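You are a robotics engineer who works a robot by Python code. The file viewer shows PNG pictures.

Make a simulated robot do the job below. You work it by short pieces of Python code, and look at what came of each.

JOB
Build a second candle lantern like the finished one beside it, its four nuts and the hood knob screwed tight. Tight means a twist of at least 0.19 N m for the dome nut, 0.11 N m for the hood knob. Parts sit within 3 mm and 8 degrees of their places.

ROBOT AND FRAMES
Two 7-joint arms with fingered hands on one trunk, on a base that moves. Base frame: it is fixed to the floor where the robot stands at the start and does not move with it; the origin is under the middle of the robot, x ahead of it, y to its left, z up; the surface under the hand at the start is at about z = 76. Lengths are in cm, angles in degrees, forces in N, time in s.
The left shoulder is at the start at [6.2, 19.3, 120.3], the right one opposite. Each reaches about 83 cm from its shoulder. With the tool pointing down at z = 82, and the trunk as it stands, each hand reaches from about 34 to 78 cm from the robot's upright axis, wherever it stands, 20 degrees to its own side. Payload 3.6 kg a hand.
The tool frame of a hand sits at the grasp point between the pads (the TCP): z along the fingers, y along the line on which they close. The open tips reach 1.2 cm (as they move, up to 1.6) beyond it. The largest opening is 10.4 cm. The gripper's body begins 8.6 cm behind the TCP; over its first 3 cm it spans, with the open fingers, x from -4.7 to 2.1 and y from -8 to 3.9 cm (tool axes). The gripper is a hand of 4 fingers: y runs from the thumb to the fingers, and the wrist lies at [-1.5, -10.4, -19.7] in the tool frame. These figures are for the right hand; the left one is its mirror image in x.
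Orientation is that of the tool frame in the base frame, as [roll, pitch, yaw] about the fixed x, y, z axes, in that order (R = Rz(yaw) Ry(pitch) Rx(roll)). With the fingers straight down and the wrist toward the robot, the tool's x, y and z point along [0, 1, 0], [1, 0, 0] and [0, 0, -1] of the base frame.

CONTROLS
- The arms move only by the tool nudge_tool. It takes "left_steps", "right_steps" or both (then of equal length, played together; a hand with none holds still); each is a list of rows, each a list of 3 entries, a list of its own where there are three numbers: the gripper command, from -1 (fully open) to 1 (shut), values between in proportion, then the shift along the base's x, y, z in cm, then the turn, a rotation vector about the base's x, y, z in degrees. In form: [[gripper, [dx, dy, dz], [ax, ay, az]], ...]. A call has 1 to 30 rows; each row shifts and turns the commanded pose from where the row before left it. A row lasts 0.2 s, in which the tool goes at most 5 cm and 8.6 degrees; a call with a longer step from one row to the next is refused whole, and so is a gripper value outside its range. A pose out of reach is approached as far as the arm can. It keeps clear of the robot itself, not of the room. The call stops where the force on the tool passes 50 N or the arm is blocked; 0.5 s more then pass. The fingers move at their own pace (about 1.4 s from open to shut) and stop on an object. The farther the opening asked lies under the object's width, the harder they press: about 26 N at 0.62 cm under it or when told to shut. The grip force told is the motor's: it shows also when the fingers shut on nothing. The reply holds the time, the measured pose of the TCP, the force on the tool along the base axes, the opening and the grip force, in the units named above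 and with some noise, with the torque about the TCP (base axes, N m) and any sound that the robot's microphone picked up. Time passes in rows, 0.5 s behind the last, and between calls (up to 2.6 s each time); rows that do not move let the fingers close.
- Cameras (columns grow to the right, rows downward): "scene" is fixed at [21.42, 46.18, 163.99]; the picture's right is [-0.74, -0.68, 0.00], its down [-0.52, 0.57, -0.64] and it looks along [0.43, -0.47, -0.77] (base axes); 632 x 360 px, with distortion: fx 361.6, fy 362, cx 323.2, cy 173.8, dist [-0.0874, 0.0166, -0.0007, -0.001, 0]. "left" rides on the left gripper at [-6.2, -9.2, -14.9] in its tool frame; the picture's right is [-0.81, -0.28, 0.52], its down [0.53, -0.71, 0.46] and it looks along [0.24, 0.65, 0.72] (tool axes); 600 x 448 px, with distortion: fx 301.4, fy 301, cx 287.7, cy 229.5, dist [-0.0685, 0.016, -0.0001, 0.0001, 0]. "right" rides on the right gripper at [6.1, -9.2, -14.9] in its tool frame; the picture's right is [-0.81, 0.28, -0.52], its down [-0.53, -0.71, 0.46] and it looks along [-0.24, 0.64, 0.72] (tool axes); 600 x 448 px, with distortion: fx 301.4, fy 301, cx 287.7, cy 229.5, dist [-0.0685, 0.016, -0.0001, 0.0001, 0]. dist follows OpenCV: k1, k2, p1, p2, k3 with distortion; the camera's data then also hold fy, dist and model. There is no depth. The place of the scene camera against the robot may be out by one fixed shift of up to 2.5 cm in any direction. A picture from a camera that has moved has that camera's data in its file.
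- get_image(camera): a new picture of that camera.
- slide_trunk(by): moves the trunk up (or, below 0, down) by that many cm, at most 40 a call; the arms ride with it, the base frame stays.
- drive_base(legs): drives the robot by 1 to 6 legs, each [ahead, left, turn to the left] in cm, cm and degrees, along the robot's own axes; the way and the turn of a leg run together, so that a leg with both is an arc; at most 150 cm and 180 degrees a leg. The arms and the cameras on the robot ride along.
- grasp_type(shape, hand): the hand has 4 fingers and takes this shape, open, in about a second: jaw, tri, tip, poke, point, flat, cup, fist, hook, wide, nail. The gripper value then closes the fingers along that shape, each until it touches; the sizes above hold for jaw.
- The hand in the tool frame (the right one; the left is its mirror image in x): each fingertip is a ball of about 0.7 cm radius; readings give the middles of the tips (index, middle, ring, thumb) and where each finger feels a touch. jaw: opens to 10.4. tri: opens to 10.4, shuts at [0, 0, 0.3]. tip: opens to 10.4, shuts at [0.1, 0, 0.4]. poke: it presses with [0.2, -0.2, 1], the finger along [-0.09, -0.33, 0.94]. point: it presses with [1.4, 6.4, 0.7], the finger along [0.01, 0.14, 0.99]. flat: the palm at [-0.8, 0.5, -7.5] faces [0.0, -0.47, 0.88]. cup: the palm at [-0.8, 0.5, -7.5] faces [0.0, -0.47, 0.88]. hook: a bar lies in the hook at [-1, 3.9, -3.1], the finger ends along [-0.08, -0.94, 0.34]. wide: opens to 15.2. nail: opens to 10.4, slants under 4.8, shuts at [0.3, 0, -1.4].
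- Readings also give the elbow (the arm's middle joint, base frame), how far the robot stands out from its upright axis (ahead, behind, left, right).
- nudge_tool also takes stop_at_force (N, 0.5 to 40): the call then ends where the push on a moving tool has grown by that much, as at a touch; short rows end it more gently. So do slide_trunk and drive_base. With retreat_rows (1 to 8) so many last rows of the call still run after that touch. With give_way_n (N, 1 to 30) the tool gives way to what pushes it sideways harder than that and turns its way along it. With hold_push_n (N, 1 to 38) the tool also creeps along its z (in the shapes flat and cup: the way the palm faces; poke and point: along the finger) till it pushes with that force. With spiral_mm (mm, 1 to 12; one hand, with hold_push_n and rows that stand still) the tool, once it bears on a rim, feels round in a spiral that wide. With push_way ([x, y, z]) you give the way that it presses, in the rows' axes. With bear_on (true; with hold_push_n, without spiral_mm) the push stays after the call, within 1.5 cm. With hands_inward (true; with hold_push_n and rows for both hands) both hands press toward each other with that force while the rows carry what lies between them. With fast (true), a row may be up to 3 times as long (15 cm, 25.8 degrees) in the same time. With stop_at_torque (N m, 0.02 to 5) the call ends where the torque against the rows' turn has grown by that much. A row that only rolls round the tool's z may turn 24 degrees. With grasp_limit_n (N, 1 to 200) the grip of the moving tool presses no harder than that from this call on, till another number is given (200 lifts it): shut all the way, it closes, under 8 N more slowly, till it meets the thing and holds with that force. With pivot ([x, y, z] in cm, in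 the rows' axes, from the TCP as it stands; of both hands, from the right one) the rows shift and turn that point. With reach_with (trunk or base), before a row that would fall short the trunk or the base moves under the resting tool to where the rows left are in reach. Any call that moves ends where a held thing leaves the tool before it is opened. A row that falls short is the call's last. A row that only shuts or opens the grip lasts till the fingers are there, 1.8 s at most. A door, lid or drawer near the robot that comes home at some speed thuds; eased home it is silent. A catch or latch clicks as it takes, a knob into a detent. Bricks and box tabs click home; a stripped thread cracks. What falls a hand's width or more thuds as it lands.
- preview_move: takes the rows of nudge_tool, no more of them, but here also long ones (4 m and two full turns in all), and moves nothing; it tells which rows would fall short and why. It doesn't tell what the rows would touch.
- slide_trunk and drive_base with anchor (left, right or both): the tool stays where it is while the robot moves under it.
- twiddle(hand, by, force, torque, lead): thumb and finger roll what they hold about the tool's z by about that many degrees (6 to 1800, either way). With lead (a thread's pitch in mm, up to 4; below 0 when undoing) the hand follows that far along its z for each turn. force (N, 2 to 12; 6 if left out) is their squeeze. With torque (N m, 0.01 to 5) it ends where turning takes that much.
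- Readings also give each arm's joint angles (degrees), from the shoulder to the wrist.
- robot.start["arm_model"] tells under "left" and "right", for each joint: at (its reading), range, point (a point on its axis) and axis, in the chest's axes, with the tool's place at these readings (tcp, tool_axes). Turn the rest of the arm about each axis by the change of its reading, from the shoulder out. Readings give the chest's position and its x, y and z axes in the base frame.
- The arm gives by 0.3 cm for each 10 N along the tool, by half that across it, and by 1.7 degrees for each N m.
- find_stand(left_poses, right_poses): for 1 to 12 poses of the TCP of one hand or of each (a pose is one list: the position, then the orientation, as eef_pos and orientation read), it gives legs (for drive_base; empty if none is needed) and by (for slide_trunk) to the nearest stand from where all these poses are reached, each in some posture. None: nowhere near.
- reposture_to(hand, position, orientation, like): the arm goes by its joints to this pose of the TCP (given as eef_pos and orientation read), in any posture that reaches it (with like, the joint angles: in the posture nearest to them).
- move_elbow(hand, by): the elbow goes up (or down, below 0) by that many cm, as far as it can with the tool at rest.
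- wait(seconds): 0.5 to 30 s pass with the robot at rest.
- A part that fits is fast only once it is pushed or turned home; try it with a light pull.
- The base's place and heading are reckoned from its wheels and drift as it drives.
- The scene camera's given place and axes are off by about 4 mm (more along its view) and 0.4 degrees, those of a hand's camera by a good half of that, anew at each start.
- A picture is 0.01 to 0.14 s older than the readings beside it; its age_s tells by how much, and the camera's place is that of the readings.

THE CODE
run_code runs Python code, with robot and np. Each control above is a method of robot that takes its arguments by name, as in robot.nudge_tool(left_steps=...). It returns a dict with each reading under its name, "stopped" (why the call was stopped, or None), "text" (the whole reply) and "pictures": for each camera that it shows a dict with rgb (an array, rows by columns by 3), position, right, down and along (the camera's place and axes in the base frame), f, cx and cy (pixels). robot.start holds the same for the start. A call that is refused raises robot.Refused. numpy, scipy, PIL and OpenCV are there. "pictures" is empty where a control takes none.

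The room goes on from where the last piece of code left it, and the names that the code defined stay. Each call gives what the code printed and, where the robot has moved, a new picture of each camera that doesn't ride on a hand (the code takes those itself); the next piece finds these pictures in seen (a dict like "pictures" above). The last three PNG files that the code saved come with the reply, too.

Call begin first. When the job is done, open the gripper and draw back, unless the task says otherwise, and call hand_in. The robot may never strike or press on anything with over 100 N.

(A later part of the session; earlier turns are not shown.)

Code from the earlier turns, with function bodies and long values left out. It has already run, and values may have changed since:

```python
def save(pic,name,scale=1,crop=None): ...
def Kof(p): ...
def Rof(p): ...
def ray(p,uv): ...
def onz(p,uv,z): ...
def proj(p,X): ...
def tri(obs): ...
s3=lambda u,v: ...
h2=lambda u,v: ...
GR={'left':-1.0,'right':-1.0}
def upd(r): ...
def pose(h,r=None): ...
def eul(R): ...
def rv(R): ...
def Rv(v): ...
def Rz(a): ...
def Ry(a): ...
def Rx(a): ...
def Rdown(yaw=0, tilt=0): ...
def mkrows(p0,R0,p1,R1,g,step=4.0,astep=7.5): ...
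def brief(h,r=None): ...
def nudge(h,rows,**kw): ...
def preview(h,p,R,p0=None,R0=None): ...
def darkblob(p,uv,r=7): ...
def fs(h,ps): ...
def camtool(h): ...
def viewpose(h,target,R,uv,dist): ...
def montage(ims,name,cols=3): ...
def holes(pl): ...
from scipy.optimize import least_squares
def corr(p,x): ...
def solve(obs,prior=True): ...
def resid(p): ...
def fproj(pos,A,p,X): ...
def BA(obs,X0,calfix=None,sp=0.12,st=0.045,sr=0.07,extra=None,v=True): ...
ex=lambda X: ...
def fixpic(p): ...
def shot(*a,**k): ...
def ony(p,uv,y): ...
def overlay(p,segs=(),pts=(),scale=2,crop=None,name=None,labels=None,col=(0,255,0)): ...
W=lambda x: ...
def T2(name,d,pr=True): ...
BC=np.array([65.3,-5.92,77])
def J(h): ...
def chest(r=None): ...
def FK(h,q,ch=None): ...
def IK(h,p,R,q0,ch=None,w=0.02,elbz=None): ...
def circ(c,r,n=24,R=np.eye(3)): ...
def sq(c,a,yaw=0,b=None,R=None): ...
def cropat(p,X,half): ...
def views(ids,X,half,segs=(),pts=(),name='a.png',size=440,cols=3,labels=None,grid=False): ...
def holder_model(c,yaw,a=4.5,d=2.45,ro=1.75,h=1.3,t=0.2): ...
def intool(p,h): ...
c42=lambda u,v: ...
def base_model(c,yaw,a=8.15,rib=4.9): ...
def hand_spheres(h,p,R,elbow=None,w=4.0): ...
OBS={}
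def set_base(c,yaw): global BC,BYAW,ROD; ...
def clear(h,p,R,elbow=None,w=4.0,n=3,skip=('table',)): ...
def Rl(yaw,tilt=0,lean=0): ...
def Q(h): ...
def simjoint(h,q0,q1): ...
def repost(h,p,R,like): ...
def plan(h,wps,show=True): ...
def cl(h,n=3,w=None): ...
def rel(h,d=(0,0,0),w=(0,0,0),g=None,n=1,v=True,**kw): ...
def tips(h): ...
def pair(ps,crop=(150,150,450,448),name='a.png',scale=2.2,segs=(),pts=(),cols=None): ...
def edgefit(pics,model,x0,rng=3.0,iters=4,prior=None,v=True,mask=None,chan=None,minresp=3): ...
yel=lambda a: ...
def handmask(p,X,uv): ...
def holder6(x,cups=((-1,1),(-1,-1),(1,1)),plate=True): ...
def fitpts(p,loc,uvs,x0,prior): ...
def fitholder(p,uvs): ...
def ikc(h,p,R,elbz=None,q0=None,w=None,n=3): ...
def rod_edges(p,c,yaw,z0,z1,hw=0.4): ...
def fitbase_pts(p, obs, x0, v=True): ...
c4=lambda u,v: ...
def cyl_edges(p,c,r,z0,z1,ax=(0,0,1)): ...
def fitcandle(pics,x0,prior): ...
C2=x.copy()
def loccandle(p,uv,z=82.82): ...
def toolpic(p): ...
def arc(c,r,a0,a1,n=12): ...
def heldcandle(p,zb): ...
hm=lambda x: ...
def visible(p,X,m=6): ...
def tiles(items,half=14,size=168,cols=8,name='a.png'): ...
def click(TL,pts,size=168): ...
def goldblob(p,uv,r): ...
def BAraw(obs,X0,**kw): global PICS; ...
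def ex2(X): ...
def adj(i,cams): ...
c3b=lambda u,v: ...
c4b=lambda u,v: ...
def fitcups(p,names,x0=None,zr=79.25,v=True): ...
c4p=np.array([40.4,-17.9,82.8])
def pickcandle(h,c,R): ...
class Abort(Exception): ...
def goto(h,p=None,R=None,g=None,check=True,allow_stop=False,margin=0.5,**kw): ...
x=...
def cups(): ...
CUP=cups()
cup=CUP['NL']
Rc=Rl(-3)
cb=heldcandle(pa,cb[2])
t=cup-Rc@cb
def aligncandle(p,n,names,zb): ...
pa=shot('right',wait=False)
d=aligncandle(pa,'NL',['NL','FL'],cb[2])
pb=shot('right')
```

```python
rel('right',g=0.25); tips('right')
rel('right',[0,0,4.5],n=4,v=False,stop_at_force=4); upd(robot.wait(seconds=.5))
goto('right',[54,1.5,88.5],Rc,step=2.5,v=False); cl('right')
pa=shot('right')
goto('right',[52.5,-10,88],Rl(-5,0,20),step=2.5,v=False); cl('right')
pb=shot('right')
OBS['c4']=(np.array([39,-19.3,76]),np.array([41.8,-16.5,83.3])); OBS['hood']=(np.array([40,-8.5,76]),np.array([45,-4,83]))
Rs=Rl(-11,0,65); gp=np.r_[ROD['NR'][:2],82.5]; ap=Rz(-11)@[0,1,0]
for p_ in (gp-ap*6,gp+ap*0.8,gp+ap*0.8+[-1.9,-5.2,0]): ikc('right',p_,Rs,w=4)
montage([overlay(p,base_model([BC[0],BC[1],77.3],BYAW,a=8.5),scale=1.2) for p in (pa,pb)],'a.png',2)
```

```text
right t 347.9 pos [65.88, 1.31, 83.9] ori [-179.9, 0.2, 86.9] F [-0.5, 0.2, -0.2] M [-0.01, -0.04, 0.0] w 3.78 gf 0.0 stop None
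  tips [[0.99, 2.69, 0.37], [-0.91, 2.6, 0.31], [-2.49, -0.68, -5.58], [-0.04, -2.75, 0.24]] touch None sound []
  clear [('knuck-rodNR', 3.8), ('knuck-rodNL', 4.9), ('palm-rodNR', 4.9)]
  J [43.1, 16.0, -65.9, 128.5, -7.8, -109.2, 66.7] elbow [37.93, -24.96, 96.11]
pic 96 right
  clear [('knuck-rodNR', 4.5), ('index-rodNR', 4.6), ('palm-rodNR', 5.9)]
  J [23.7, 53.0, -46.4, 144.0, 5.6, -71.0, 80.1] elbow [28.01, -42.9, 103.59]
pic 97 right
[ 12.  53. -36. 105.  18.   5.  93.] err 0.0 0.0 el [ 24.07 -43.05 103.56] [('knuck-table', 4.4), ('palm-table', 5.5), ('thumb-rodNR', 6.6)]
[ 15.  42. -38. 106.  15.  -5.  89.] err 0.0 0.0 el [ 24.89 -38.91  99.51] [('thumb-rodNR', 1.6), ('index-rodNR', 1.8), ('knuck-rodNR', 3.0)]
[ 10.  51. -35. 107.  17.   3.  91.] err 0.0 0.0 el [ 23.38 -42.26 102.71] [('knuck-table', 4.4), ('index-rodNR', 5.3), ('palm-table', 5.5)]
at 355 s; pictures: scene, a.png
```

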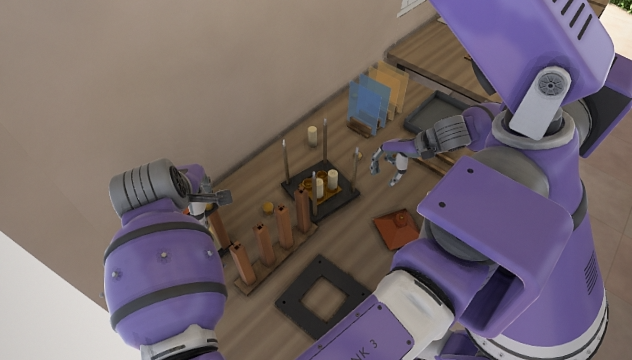

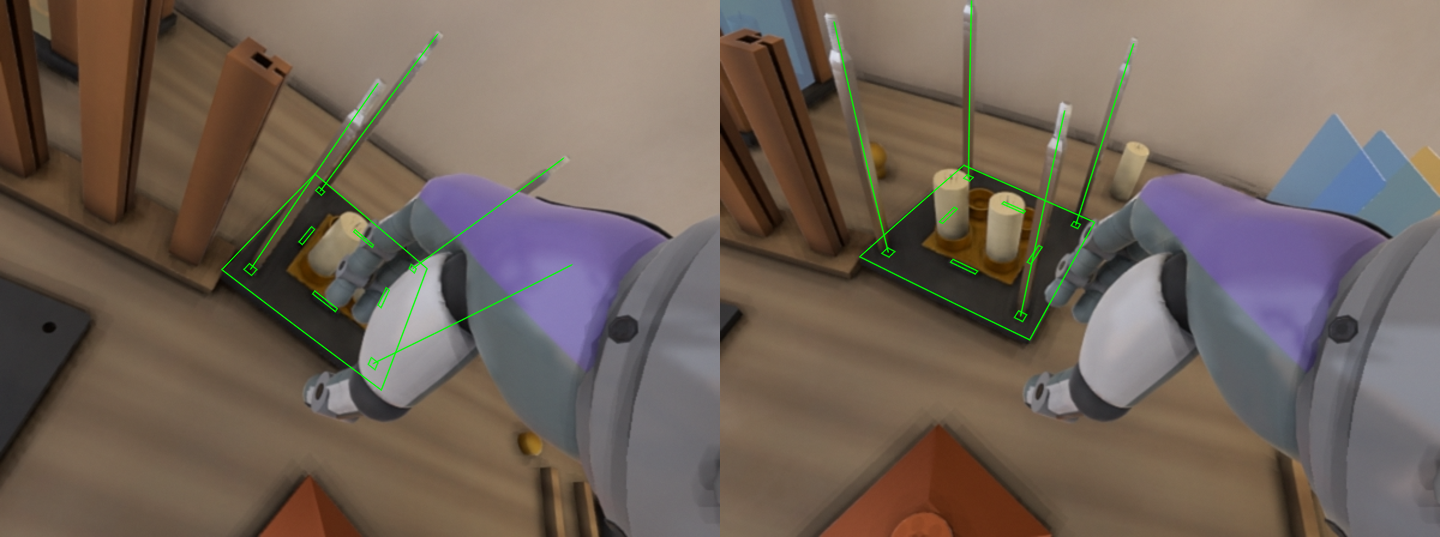

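```python
goto('right',[54,-16,88],Rl(-8,0,50),step=2.5,v=False); cl('right')
r=upd(robot.grasp_type(shape='jaw',hand='right')); GR['right']=-1
rel('right',g=0.3,v=False)
goto('right',gp-ap*5,Rs,step=2,stop_at_force=6); cl('right')
pa=shot('right'); overlay(pa,base_model([BC[0],BC[1],77.3],BYAW,a=8.5),name='a.png')
```

```text
clear [('thumb-c4', 9.6), ('index-rodNR', 9.7), ('thumb-hood', 10.9)]
  J [-3.2, 69.9, -22.8, 127.8, 3.7, -12.4, 106.8] elbow [22.56, -47.73, 112.12]
right t 364.7 pos [58.9, -12.02, 82.42] ori [179.9, -64.8, 79.0] F [-0.5, 0.6, 0.4] M [0.0, 0.01, 0.01] w 3.75 gf 0.1 stop None
  clear [('knuck-table', 4.4), ('palm-table', 5.4), ('thumb-rodNR', 5.8)]
  J [11.2, 50.7, -35.1, 105.6, 4.7, 3.6, 103.6] elbow [23.83, -42.2, 102.85]
pic 98 right
at 365 s; pictures: scene, a.png
```

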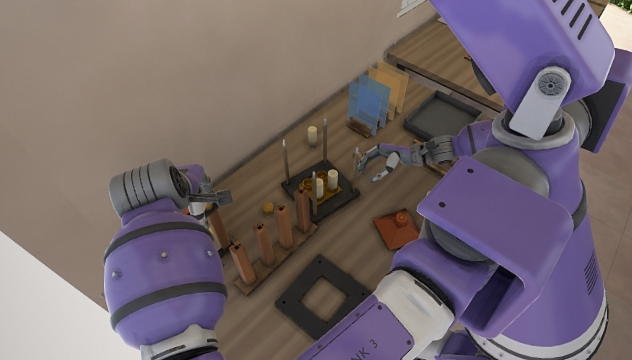

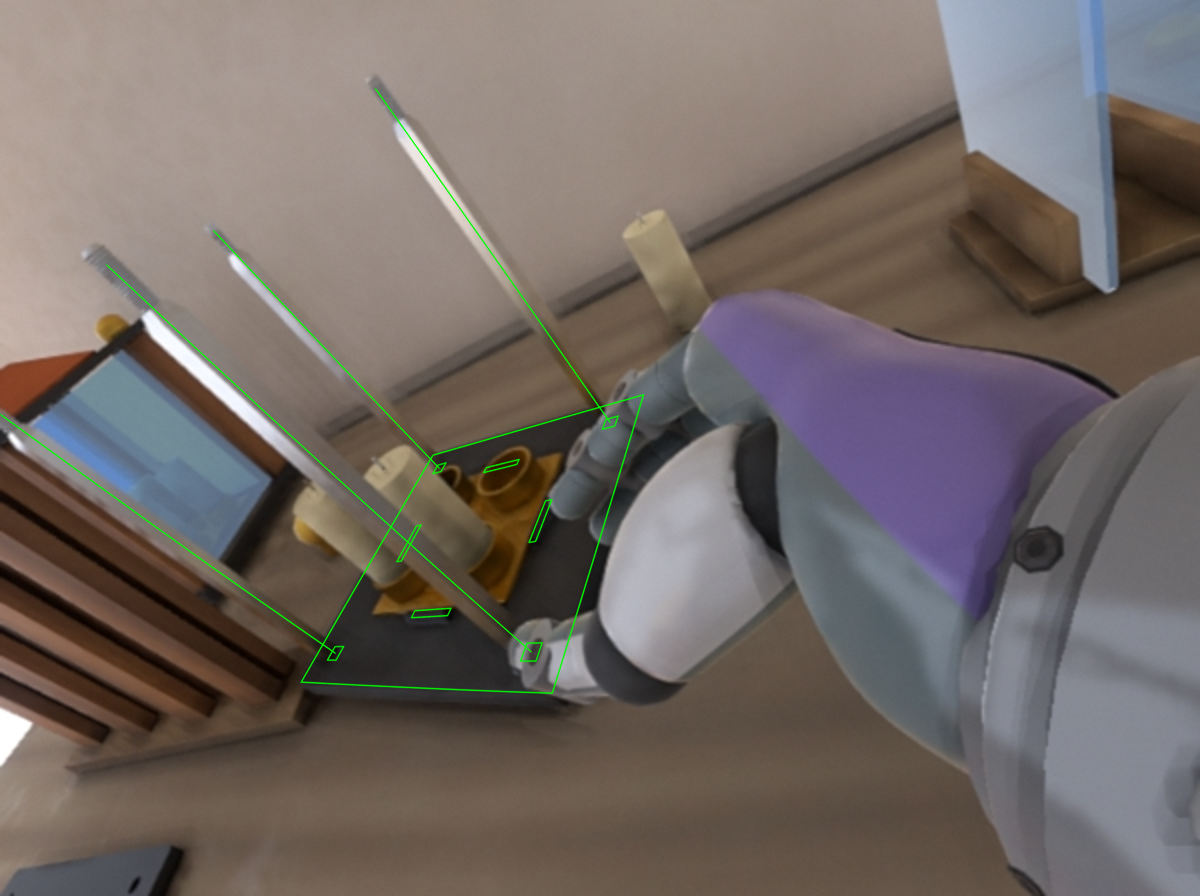

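```python
goto('right',gp+ap*0.5,Rs,step=1.5,stop_at_force=5,margin=None)
rel('right',g=1,grasp_limit_n=7); tips('right')
rel('right',g=1,n=3,grasp_limit_n=22); tips('right')
p0=pose('right')[0]; print(p0)
r=rel('right',[-1.1,-2.9,0],n=15,stop_at_force=25); upd(robot.wait(seconds=.5)); brief('right'); tips('right')
pa=shot('right'); overlay(pa,base_model([BC[0],BC[1],77.3],BYAW,a=8.5),name='a.png')
```

```text
right t 368.4 pos [60.24, -6.43, 82.61] ori [179.9, -64.8, 79.0] F [0.0, 0.3, 0.7] M [0.02, -0.01, 0.0] w 3.75 gf 0.1 stop None
right t 370.6 pos [60.29, -6.28, 82.55] ori [179.6, -64.8, 79.2] F [-0.3, 2.2, 0.3] M [-0.01, -0.06, 0.02] w 0.13 gf 7.3 stop None
  tips [[0.64, 0.28, 0.2], [-1.06, 0.61, 0.49], [-2.88, 0.74, 0.03], [-0.03, -0.98, 0.3]] touch [None, [-1.3, 0.2, 0.24], [-2.83, 0.2, -0.03], [-0.02, -0.56, -0.28]] sound []
right t 371.6 pos [60.19, -6.12, 82.53] ori [179.1, -64.9, 79.7] F [-0.7, 6.2, -0.1] M [-0.04, -0.15, 0.03] w 0.0 gf 22.0 stop None
  tips [[0.97, -0.12, 0.11], [-1.13, 0.23, 0.44], [-2.7, 0.64, -0.1], [0.01, -0.7, 0.19]] touch [[1.19, 0.26, -1.18], [-1.25, 0.18, -0.11], [-2.68, 0.21, 0.05], [0.03, -0.55, -0.46]] sound []
[60.19 -6.12 82.53]
right t 374.9 pos [59.57, -8.44, 82.6] ori [178.9, -65.2, 80.1] F [11.1, 17.5, 0.3] M [-0.01, -0.18, 0.12] w 0.0 gf 22.2 stop None
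right t 375.4 pos [59.57, -8.44, 82.6] ori [178.9, -65.2, 80.1] F [11.0, 17.0, 0.5] M [-0.02, -0.17, 0.15] w 0.0 gf 21.6 stop None
  tips [[0.45, 0.43, 0.28], [-0.97, 0.5, 0.48], [-2.72, 1.01, 0.11], [0.05, -0.46, 0.16]] touch [[0.32, 0.29, -0.4], [-1.14, 0.44, -0.01], [-2.78, 0.6, 0.08], [0.05, -0.18, -0.38]] sound []
pic 99 right
at 376 s; pictures: scene, a.png
```

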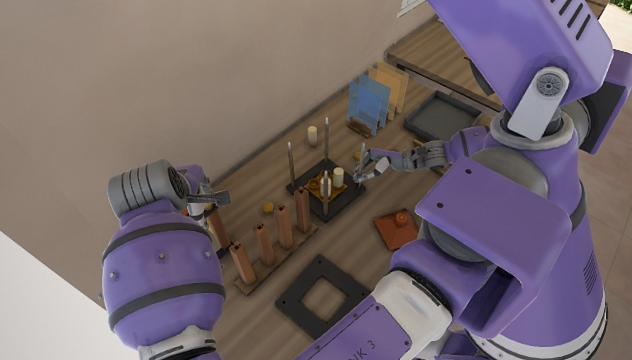

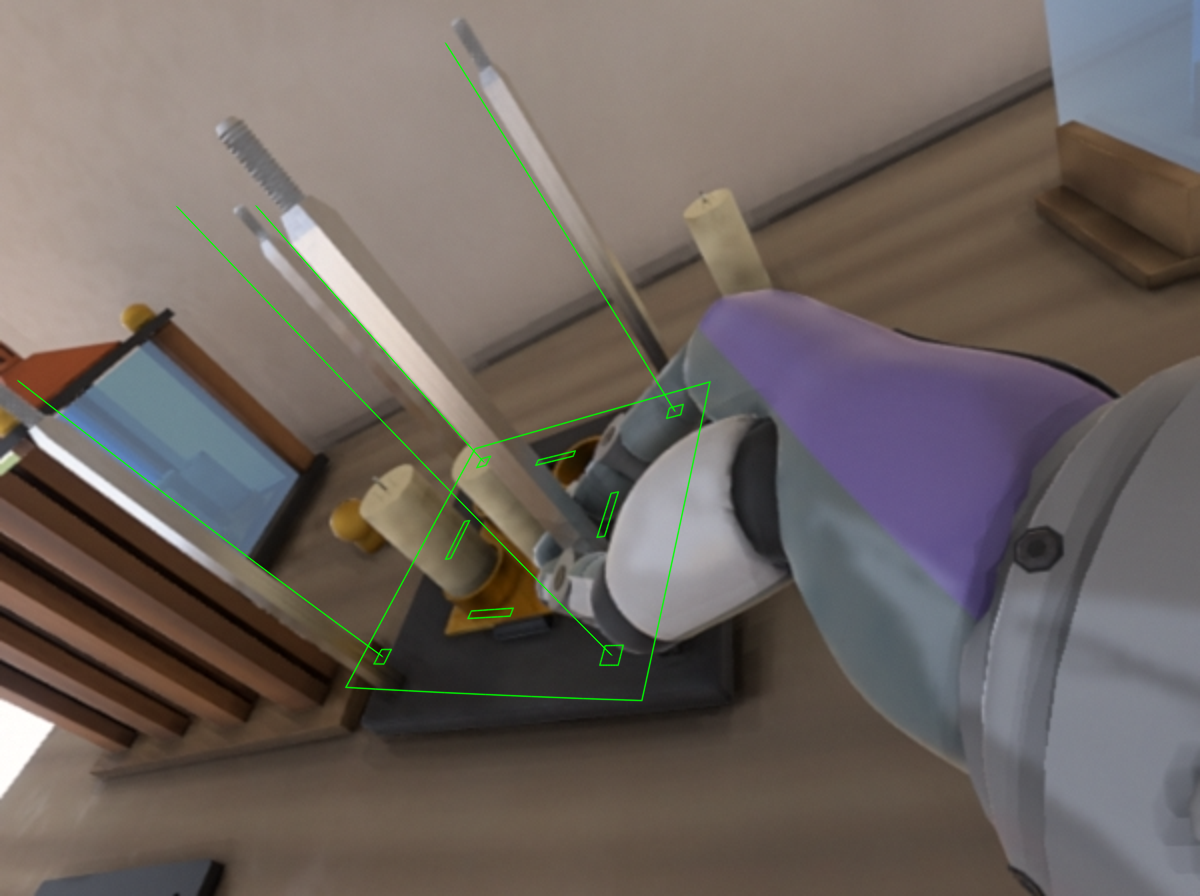

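```python
x=fitbase_pts(pa,[((6.8,-6.8,18.8),h2(458,22)),((-6.8,-6.8,18.8),h2(227,123)),((6.8,6.8,18.8),h2(239,211)),((-8.5,8.5,0),h2(363,711)),((-8.5,-8.5,0),h2(731,684))],[67,-3,77.4,-5])
set_base(x[:2],x[3]); print(ROD['NR'])
def simpull(c,yaw,path,rho=8.5):
    c=np.array(c[:2],float)
    for d in path:
        for i in range(40):
            v=np.array(d)/40; r=(Rz(yaw)@[-6.8,-6.8,0])[:2]; t=np.array([-r[1],r[0]])
            w=(t@v)/(rho**2+r@r); c=c+v-w*t; yaw+=np.degrees(w)
    return c,yaw
for rho in (6,8,10): print(rho,simpull([68.04,-1.62],-11,[ROD['NR'][:2]-[60.07,-7.0]],rho),simpull(x,x[3],[np.array([58.16,-12.23])-ROD['NR'][:2]],rho))
```

```text
99 [67.03 -3.3  77.51 -3.58] [ 0.63 -1.96  2.65 -0.05  0.5  -2.93 -0.51  5.46 -4.98  0.14  0.35]
[59.82 -9.66 96.  ]
6 (array([66.93, -3.19]), np.float64(-2.693779340284465)) (array([65.01, -5.48]), np.float64(-0.3851967054213073))
8 (array([67.08, -3.36]), np.float64(-4.09766074548848)) (array([65.07, -5.54]), np.float64(-0.9070753958343997))
10 (array([67.22, -3.52]), np.float64(-5.3311860255348655)) (array([65.12, -5.59]), np.float64(-1.371489821928452))
at 376 s; pictures: none, as the robot has not moved
```

```python
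r=rel('right',[-1.6,-2.55,0],n=15,stop_at_force=20); upd(robot.wait(seconds=.5)); brief('right'); tips('right')
pa=shot('right')
rel('right',[0.25,0.4,0],n=2)
rel('right',g=0.3); tips('right')
pb=shot('right'); overlay(pb,base_model([65.15,-5.63,77.45],-1.65,a=8.5),name='a.png')
```

```text
right t 379.4 pos [58.04, -11.35, 82.68] ori [178.6, -65.5, 80.4] F [12.3, 15.1, 0.5] M [0.0, -0.22, 0.13] w 0.0 gf 21.9 stop None
right t 379.9 pos [58.04, -11.35, 82.68] ori [178.6, -65.5, 80.4] F [10.3, 14.4, -0.2] M [0.05, -0.22, 0.19] w 0.0 gf 22.3 stop None
  tips [[0.45, 0.52, 0.36], [-0.97, 0.5, 0.48], [-2.75, 1.15, 0.16], [-0.09, -0.29, 0.11]] touch [[0.34, 0.4, -0.31], [-1.06, 0.52, -0.03], [-2.93, 0.7, 0.12], [0.09, 0.03, -0.45]] sound []
pic 100 right
right t 381.1 pos [58.08, -11.31, 82.66] ori [178.9, -65.1, 80.0] F [5.1, 6.4, -0.2] M [-0.02, -0.15, 0.09] w 0.0 gf 21.9 stop None
right t 383.1 pos [58.01, -11.37, 82.67] ori [178.9, -65.1, 80.0] F [-0.2, 0.2, 0.3] M [-0.02, -0.01, -0.04] w 3.51 gf 0.1 stop None
  tips [[0.55, 2.46, 0.39], [-1.1, 2.64, 0.36], [-2.74, 2.57, 0.0], [0.02, -2.54, 0.42]] touch None sound []
pic 101 right
at 384 s; pictures: scene, a.png
```

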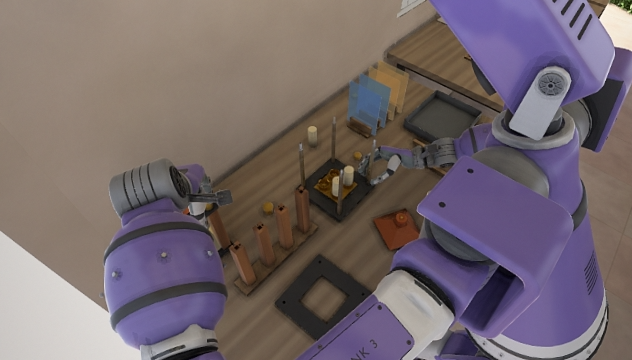

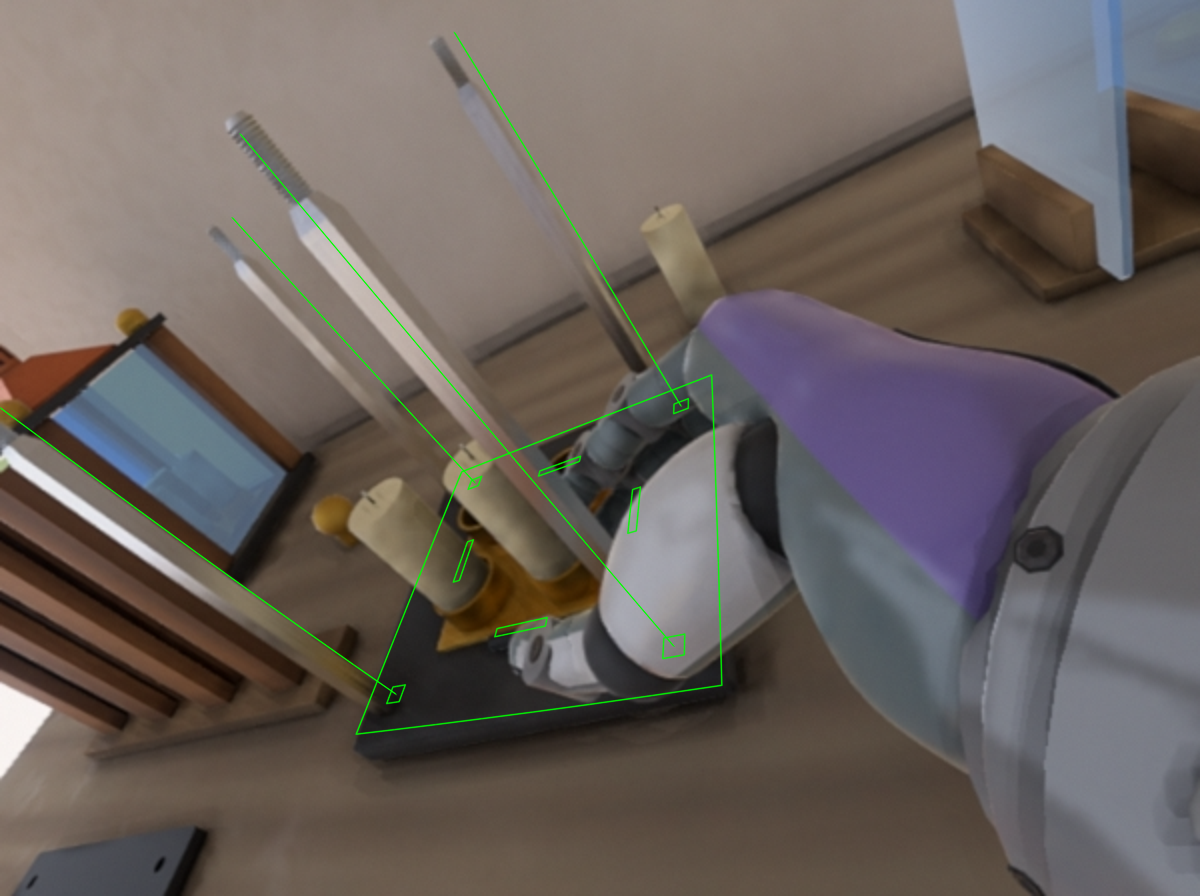

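```python
x=fitbase_pts(pb,[((6.8,-6.8,18.8),h2(437,42)),((-6.8,-6.8,18.8),h2(236,119)),((6.8,6.8,18.8),h2(214,231)),((-8.5,8.5,0),h2(354,746)),((-8.5,-8.5,0),h2(733,690))],[65,-5.5,77.4,0])
set_base(x[:2],x[3]); print(ROD['NR'])
def f(u): 
    c,y=simpull(x,x[3],[u[:2],u[2:]],6.5); return np.r_[(c-[65.15,-5.63])*10,(y+1.65)*1.5,u*0.1]
for u0 in ([2,2,-2,-2],[2,-2,-2,2],[-2,2,2,-2]):
    s=least_squares(f,u0); print(s.x,s.fun[:3])
```

```text
101 [64.72 -5.45 77.34  1.24] [ 1.31 -2.46  0.28  1.93 -0.42 -2.24 -0.02  3.8  -1.39 -2.34 -0.2 ]
[ 58.06 -12.39  96.  ]
[-17.27   2.77  17.23  -2.56] [-0.34  0.94 -0.06]
[-17.27   2.77  17.23  -2.56] [-0.34  0.94 -0.06]
[-17.27   2.77  17.23  -2.56] [-0.34  0.94 -0.06]
at 384 s; pictures: none, as the robot has not moved
```

```python
goto('right',pose('right')[0]-ap*7+[0,0,1],Rs,step=2,stop_at_force=6,margin=None,v=False)
goto('right',[55,-23,91],Rl(20,0,30),v=False)
r=upd(robot.grasp_type(shape='tri',hand='right')); GR['right']=-1
del OBS['c4']
goto('right',[48,-22,88],Rl(70,0,0),g=0,v=False); cl('right')
goto('right',[42,-20,87],Rl(80,0,0)); cl('right')
pa=shot('right','a.png')
c4=loccandle(pa,proj(pa,c4p)[0])
views([pa],c4,40,[circ(c4,1.4)],name='b.png',size=300)
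```

```text
Traceback (most recent call last):
  File "code82", line 3, in <module>
    goto('right',[55,-23,91],Rl(20,0,30),v=False)
    ~~~~^^^^^^^^^^^^^^^^^^^^^^^^^^^^^^^^^^^^^^^^^
  File "code71", line 8, in goto
    if 'every row is in reach' not in t: raise Abort(t[:400])
                                         ^^^^^^^^^^^^^^^^^^^^
Abort: right hand would fall short: row 1 (row 1: joint 7 at its end (1 is at the shoulder); short by 1.1 cm and 6.0 degrees; another posture of the arm reaches the last pose; with reach_with the robot looks for a place from which the rows are in reach)
at 387 s; pictures: scene
```

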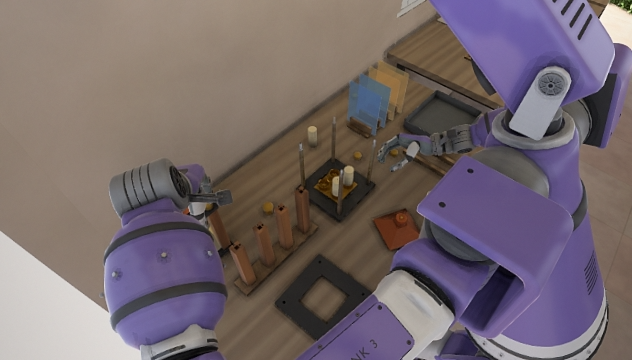

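```python
J('right'); brief('right')
for wps in ([([56,-19,86],Rl(-11,0,30)),([55,-22,88],Rl(20,0,0)),([48,-22,88],Rl(70))],[([56,-19,84],Rl(-15,-10,50)),([56,-19,86],Rl(-11,0,20)),([55,-22,88],Rl(20,0,0)),([48,-22,88],Rl(70))]):
    plan('right',wps)
```

```text
J [1.6, 59.8, -27.4, 106.2, 10.2, 12.5, 103.0] elbow [21.77, -45.67, 107.4]
right t 387.3 pos [56.6, -18.23, 83.53] ori [-179.5, -65.0, 78.6] F [-0.4, -0.5, 0.1] M [0.02, -0.01, 0.0] w 3.51 gf 0.0 stop None
every row is in reach
every row is in reach
at 387 s; pictures: scene
```

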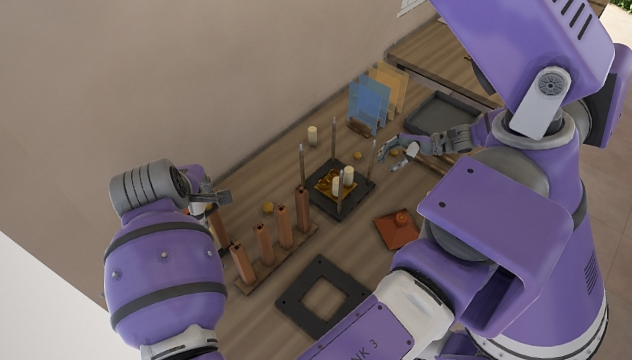

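```python
goto('right',[56,-20,86],Rl(-11,0,30),v=False); J('right')
goto('right',[55,-23,88],Rl(20,0,0),v=False); J('right')
r=upd(robot.grasp_type(shape='tri',hand='right')); GR['right']=-1
del OBS['c4']
goto('right',[48,-22,88],Rl(70,0,0),g=0,v=False); cl('right')
goto('right',[42.5,-20,87],Rl(85,0,0)); cl('right')
pa=shot('right','a.png',1.5)
c4=loccandle(pa,proj(pa,c4p)[0])
views([pa],c4,40,[circ(c4,1.4)],name='b.png',size=300)
```

```text
J [7.4, 72.2, -29.6, 131.1, 9.3, -35.4, 95.9] elbow [24.63, -48.57, 112.88]
  J [28.5, 77.7, -41.9, 136.5, 28.5, -49.3, 48.6] elbow [28.07, -49.16, 116.02]
  clear [('knuck-rodNR', 7.7), ('palm-rodNR', 8.5), ('index-rodNR', 9.1)]
  J [31.9, 87.8, -48.1, 132.9, 83.8, -32.1, -35.4] elbow [27.13, -50.16, 121.43]
right t 396.4 pos [42.41, -20.03, 87.09] ori [-179.7, 0.2, 174.8] F [0.8, -0.1, 0.6] M [0.01, 0.0, -0.03] w 5.07 gf 0.0 stop None
  clear [('index-hood', 8.8), ('knuck-rodNR', 11.1), ('knuck-hood', 11.1)]
  J [28.7, 87.6, -50.7, 137.3, 83.7, -34.7, -48.2] elbow [27.51, -50.18, 120.62]
pic 102 right
fit [ 40.596 -17.803] n [16] med res 0.16
at 397 s; pictures: scene, a.png, b.png
```

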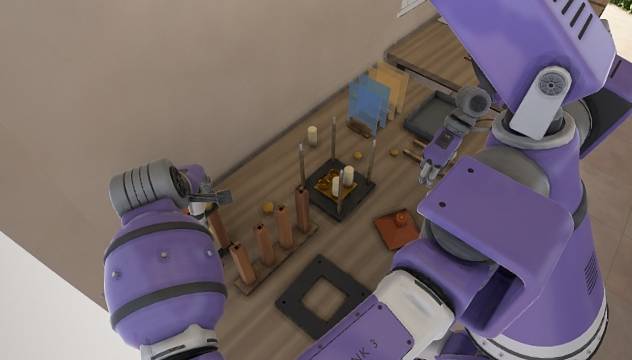

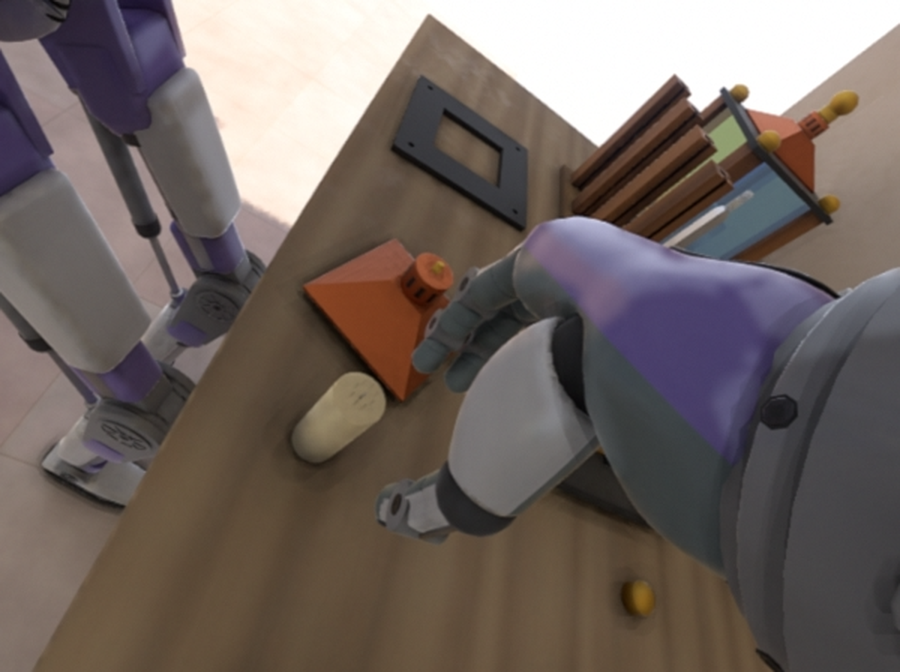

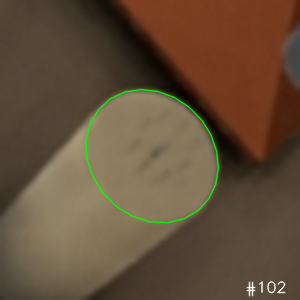

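```python
Rg=Rl(85); cb,p2=pickcandle('right',c4,Rg)
CUP=cups(); cup=CUP['FL']; Rc=Rl(-5); t=cup-Rc@cb
print(clear('right',[t[0],t[1],83.9],Rc,w=2.8))
goto('right',[50,-24,89],Rl(75),v=False)
goto('right',[63,-22,104.5],Rl(40),v=False)
goto('right',[t[0],t[1],104.5],Rc,v=False); cl('right')
goto('right',[t[0],t[1],93],Rc,v=False); cl('right')
pa=shot('right'); overlay(pa,base_model([BC[0],BC[1],77.4],BYAW,a=8.5)+holder_model([BC[0],BC[1],77.4],BYAW,4.55,2.45,1.7,1.65),name='a.png',crop=(60,120,400,448),scale=3)
```

```text
clear [('index-hood', 6.2), ('knuck-hood', 8.8), ('palm-hood', 9.8)]
  J [26.3, 84.2, -52.6, 140.3, 70.7, -34.7, -38.1] elbow [27.19, -50.08, 118.75]
right t 401.3 pos [40.7, -17.97, 82.18] ori [-179.9, 0.1, 174.8] F [0.4, -0.4, -0.3] M [0.01, -0.04, -0.01] w 5.07 gf 0.1 stop None
right t 404.1 pos [40.7, -17.97, 82.17] ori [-179.9, 0.1, 174.8] F [-1.2, -0.4, -1.1] M [0.01, -0.03, 0.0] w 2.09 gf 6.5 stop None
  tips [[0.77, 1.55, 0.42], [-0.93, 1.67, 0.38], [-2.53, -0.58, -6.41], [0.01, -1.95, 0.28]] touch [[0.69, 1.21, 0.31], [-0.56, 1.1, 0.35], None, [-0.08, -1.52, 0.32]] sound []
pic 103 right
fit [-0.103 -0.002] n [16] med res 0.07
[('knuck-rodFL', 2.1), ('cuff-rodNL', 2.3), ('strut-rodNL', 2.3)]
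  clear [('index-rodFL', 10.1), ('thumb-rodFL', 11.2), ('thumb-rodNL', 11.7)]
  J [87.7, 23.9, -64.4, 118.7, 38.2, -110.1, 77.5] elbow [52.49, -29.62, 113.71]
  clear [('knuck-rodFL', 2.9), ('index-rodFL', 3.4), ('palm-rodFL', 4.2)]
  J [79.2, 28.2, -76.8, 115.7, 26.4, -95.1, 82.0] elbow [49.85, -31.39, 109.41]
pic 104 right
at 414 s; pictures: scene, a.png
```

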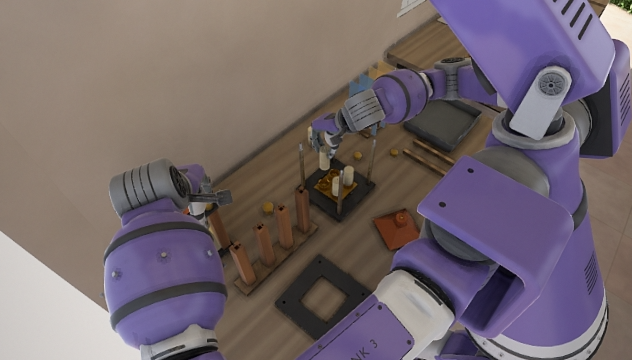

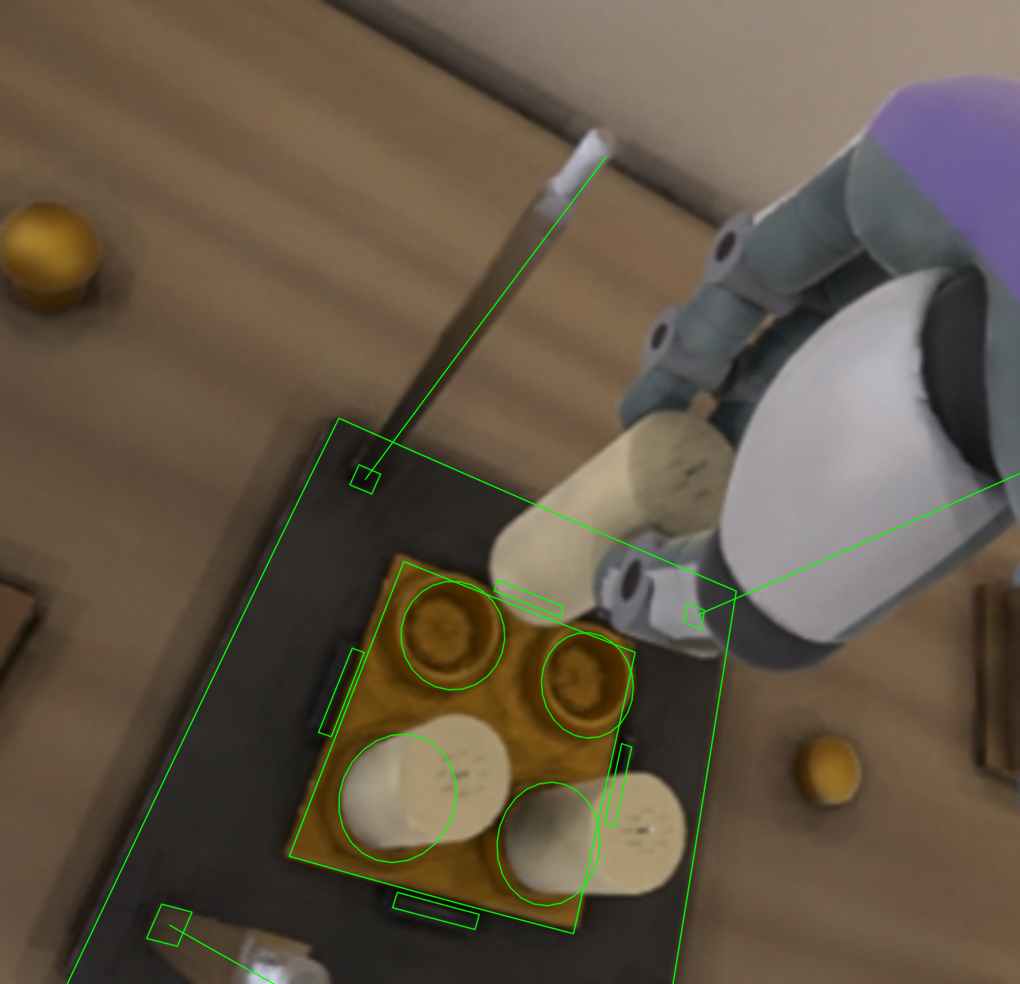

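```python
x,mod=fitcups(pa,['FL','FR'],zr=79.1); set_base(x,BYAW); CUP=cups(); cup=CUP['FL']
cb=heldcandle(pa,cb[2]); t=cup-Rc@cb
goto('right',[t[0],t[1],88],Rc,step=2,v=False)
goto('right',[t[0],t[1],86.0],Rc,step=1,stop_at_force=4,fine=1); cl('right'); tips('right')
pa=shot('right',wait=False); d=aligncandle(pa,'FL',['FL'],cb[2])
```

```text
cups [64.92 -5.25] 5.66
fit [ 0.202 -0.196] n [16] med res 0.07
right t 418.1 pos [67.52, -2.82, 86.0] ori [-179.8, 0.1, 84.8] F [0.3, 0.4, -0.2] M [-0.01, -0.01, 0.03] w 1.87 gf 7.2 stop None
  clear [('knuck-rodFL', 2.2), ('palm-rodFL', 2.9), ('index-rodFL', 3.4)]
  J [73.8, 27.1, -81.3, 107.8, 19.6, -86.8, 83.5] elbow [48.47, -30.99, 106.87]
  tips [[0.97, 1.69, 0.41], [-0.87, 1.58, 0.44], [-2.47, -0.39, -6.54], [-0.03, -2.04, 0.27]] touch [[0.81, 1.31, 0.44], [-0.59, 1.1, 0.41], None, [0.07, -1.39, 0.31]] sound []
pic 105 right
cups [64.96 -5.17] 3.2
fit [ 0.12  -0.011] n [16] med res 0.04
shift [-0.15  0.04]
at 418 s; pictures: scene, a.png
```

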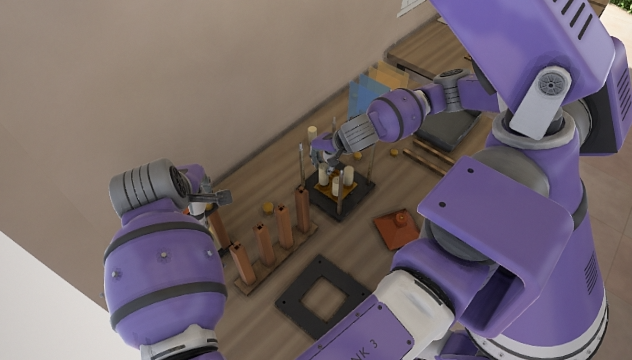

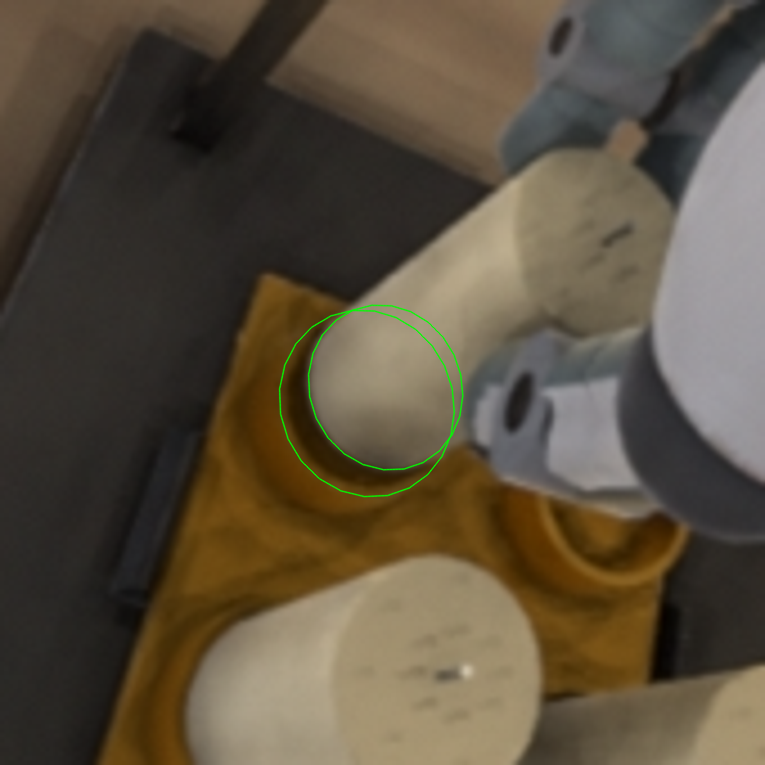

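```python
rel('right',[d[0]*.6,d[1]*.6,0],n=1,v=False)
r=rel('right',[0,0,-2.5],n=12,stop_at_force=4); tips('right')
pb=shot('right'); brief('right')
pair([pb],crop=(150,230,330,410),scale=3.5)
```

```text
right t 421.6 pos [67.34, -2.73, 84.19] ori [-179.7, 0.2, 85.2] F [-0.2, 0.1, 0.5] M [0.02, -0.01, 0.0] w 1.94 gf 9.3 stop stopped in row 12 (right hand): the force on the tool changed by as much as was asked; the commanded pose now lies on the row's line, as far along as the tool got
  tips [[0.85, 1.6, 0.39], [-1.06, 1.45, 0.24], [-2.47, -0.39, -6.54], [0.1, -2.0, 0.26]] touch [[0.71, 1.21, 0.43], [-0.67, 1.11, 0.38], None, [0.17, -1.38, 0.34]] sound []
pic 106 right
right t 422.1 pos [67.34, -2.92, 84.11] ori [-179.7, 0.1, 85.1] F [-0.1, -0.3, 0.4] M [0.0, -0.01, 0.0] w 2.07 gf 6.5 stop None
at 422 s; pictures: scene, a.png
```

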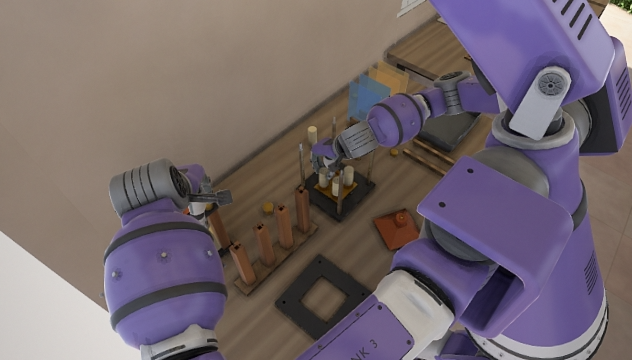

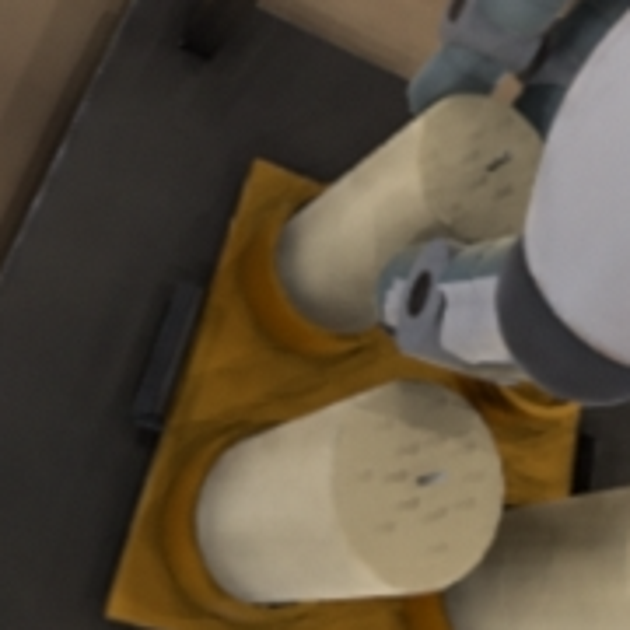

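```python
rel('right',g=0.38); tips('right')
rel('right',[0,0,4.5],n=4,v=False,stop_at_force=4); upd(robot.wait(seconds=.5))
goto('right',[67.3,-3.5,103],Rc,v=False)
cup=CUP['FR']
for yaw in range(-20,100,10):
    print(yaw,[(l,clear('right',[cup[0],cup[1],84],Rl(yaw,0,l),w=2.8,n=1)[0][1]) for l in (-12,-6,0,6,12)])
Rg=Rl(55)
goto('right',[81,-16,102],Rg,g=0,v=False); cl('right')
goto('right',[83.5,-17,90],Rg,v=False); cl('right')
pa=shot('right')
c2=loccandle(pa,proj(pa,C2[:3])[0]); overlay(pa,[circ(c2,1.4)],name='a.png',scale=1.5)
```

```text
right t 423.3 pos [67.34, -2.91, 84.11] ori [-179.7, 0.1, 85.1] F [0.0, 0.6, -0.4] M [-0.01, 0.0, 0.0] w 3.05 gf 0.1 stop None
  tips [[0.89, 2.29, 0.39], [-0.83, 2.29, 0.45], [-2.43, -0.61, -6.14], [0.1, -2.44, 0.26]] touch None sound []
-20 [(-12, 0.4), (-6, 0.5), (0, 0.4), (6, 0.5), (12, -0.3)]
-10 [(-12, 0.3), (-6, 0.0), (0, -0.0), (6, -0.0), (12, -0.7)]
0 [(-12, 0.5), (-6, 0.0), (0, -0.4), (6, -0.7), (12, -0.7)]
10 [(-12, 1.0), (-6, 0.4), (0, -0.2), (6, -0.8), (12, -1.2)]
20 [(-12, 1.4), (-6, 0.9), (0, 0.4), (6, -0.1), (12, -0.6)]
30 [(-12, 0.8), (-6, 0.8), (0, 1.2), (6, 0.4), (12, -0.3)]
40 [(-12, 0.6), (-6, 1.2), (0, 1.4), (6, 0.5), (12, -0.3)]
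50 [(-12, 0.9), (-6, 1.9), (0, 1.4), (6, 0.5), (12, -0.4)]
60 [(-12, 1.0), (-6, 1.8), (0, 1.2), (6, 0.2), (12, -0.7)]
70 [(-12, 1.2), (-6, 1.9), (0, 0.9), (6, -0.2), (12, -1.2)]
80 [(-12, 2.3), (-6, 1.5), (0, 0.4), (6, -0.7), (12, -1.8)]
90 [(-12, 2.0), (-6, 0.9), (0, -0.3), (6, -1.4), (12, -2.5)]
  clear [('knuck-wall', 5.5), ('palm-wall', 6.6), ('index-wall', 8.3)]
  J [91.5, 37.9, -59.3, 72.8, 86.4, -69.2, -27.9] elbow [50.06, -36.55, 116.85]
  clear [('knuck-wall', 3.1), ('palm-wall', 4.2), ('index-wall', 5.9)]
  J [83.1, 30.5, -60.2, 54.7, 87.2, -58.9, -44.1] elbow [50.76, -32.95, 112.32]
pic 107 right
fit [ 82.936 -14.196] n [20] med res 0.23
at 433 s; pictures: scene, a.png
```

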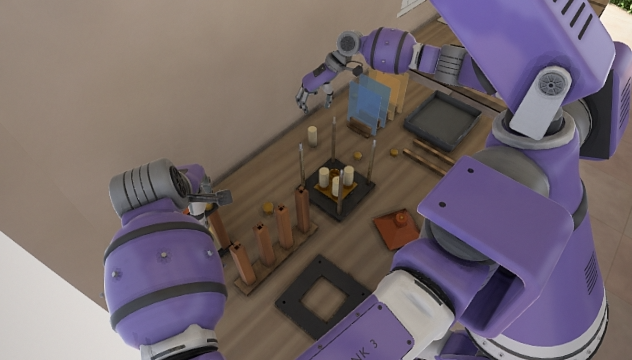

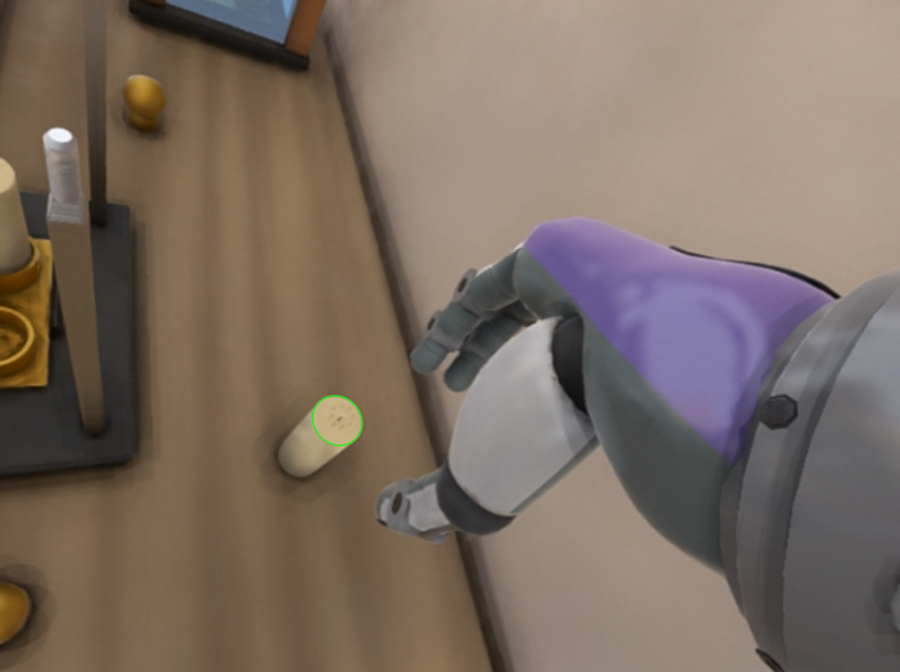

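```python
cb,p2=pickcandle('right',c2,Rg)
Rc=Rl(46); t=cup-Rc@cb
goto('right',[82.5,-14.5,104.5],Rg,v=False)
goto('right',[t[0],t[1],104.5],Rc,v=False); cl('right')
goto('right',[t[0],t[1],93],Rc,v=False); cl('right')
pa=shot('right')
x,mod=fitcups(pa,['FR'],zr=79.1)
overlay(pa,mod(x),name='a.png',crop=(60,180,400,448),scale=3)
```

```text
clear [('knuck-wall', 3.6), ('palm-wall', 4.7), ('index-wall', 6.4)]
  J [79.9, 26.7, -60.7, 52.3, 85.1, -54.6, -44.3] elbow [50.51, -30.94, 110.01]
right t 437.3 pos [82.87, -13.92, 82.22] ori [-179.9, -0.1, 145.2] F [0.4, 0.8, -0.2] M [-0.01, 0.04, 0.0] w 4.99 gf 0.0 stop None
right t 439.8 pos [82.87, -13.94, 82.21] ori [-179.9, -0.1, 145.2] F [0.1, -0.4, -0.2] M [0.0, -0.02, 0.01] w 2.07 gf 8.5 stop None
  tips [[0.86, 1.6, 0.42], [-0.96, 1.67, 0.38], [-2.48, -0.6, -6.39], [-0.16, -1.99, 0.29]] touch [[0.75, 1.16, 0.4], [-0.54, 1.19, 0.27], None, [0.0, -1.44, 0.32]] sound []
pic 108 right
fit [-0.47  -0.131] n [16] med res 0.06
  clear [('thumb-rodFR', 11.1), ('index-rodFR', 11.2), ('thumb-rodNR', 11.3)]
  J [89.7, 46.0, -63.4, 118.5, 68.1, -72.0, 22.2] elbow [47.38, -39.97, 116.19]
  clear [('knuck-rodFR', 3.6), ('palm-rodFR', 3.7), ('knuck-rodFL', 5.1)]
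  J [77.3, 46.3, -69.6, 114.0, 55.6, -59.1, 19.1] elbow [45.01, -39.76, 111.86]
pic 109 right
cups [65.04 -5.37] 5.95
at 448 s; pictures: scene, a.png
```

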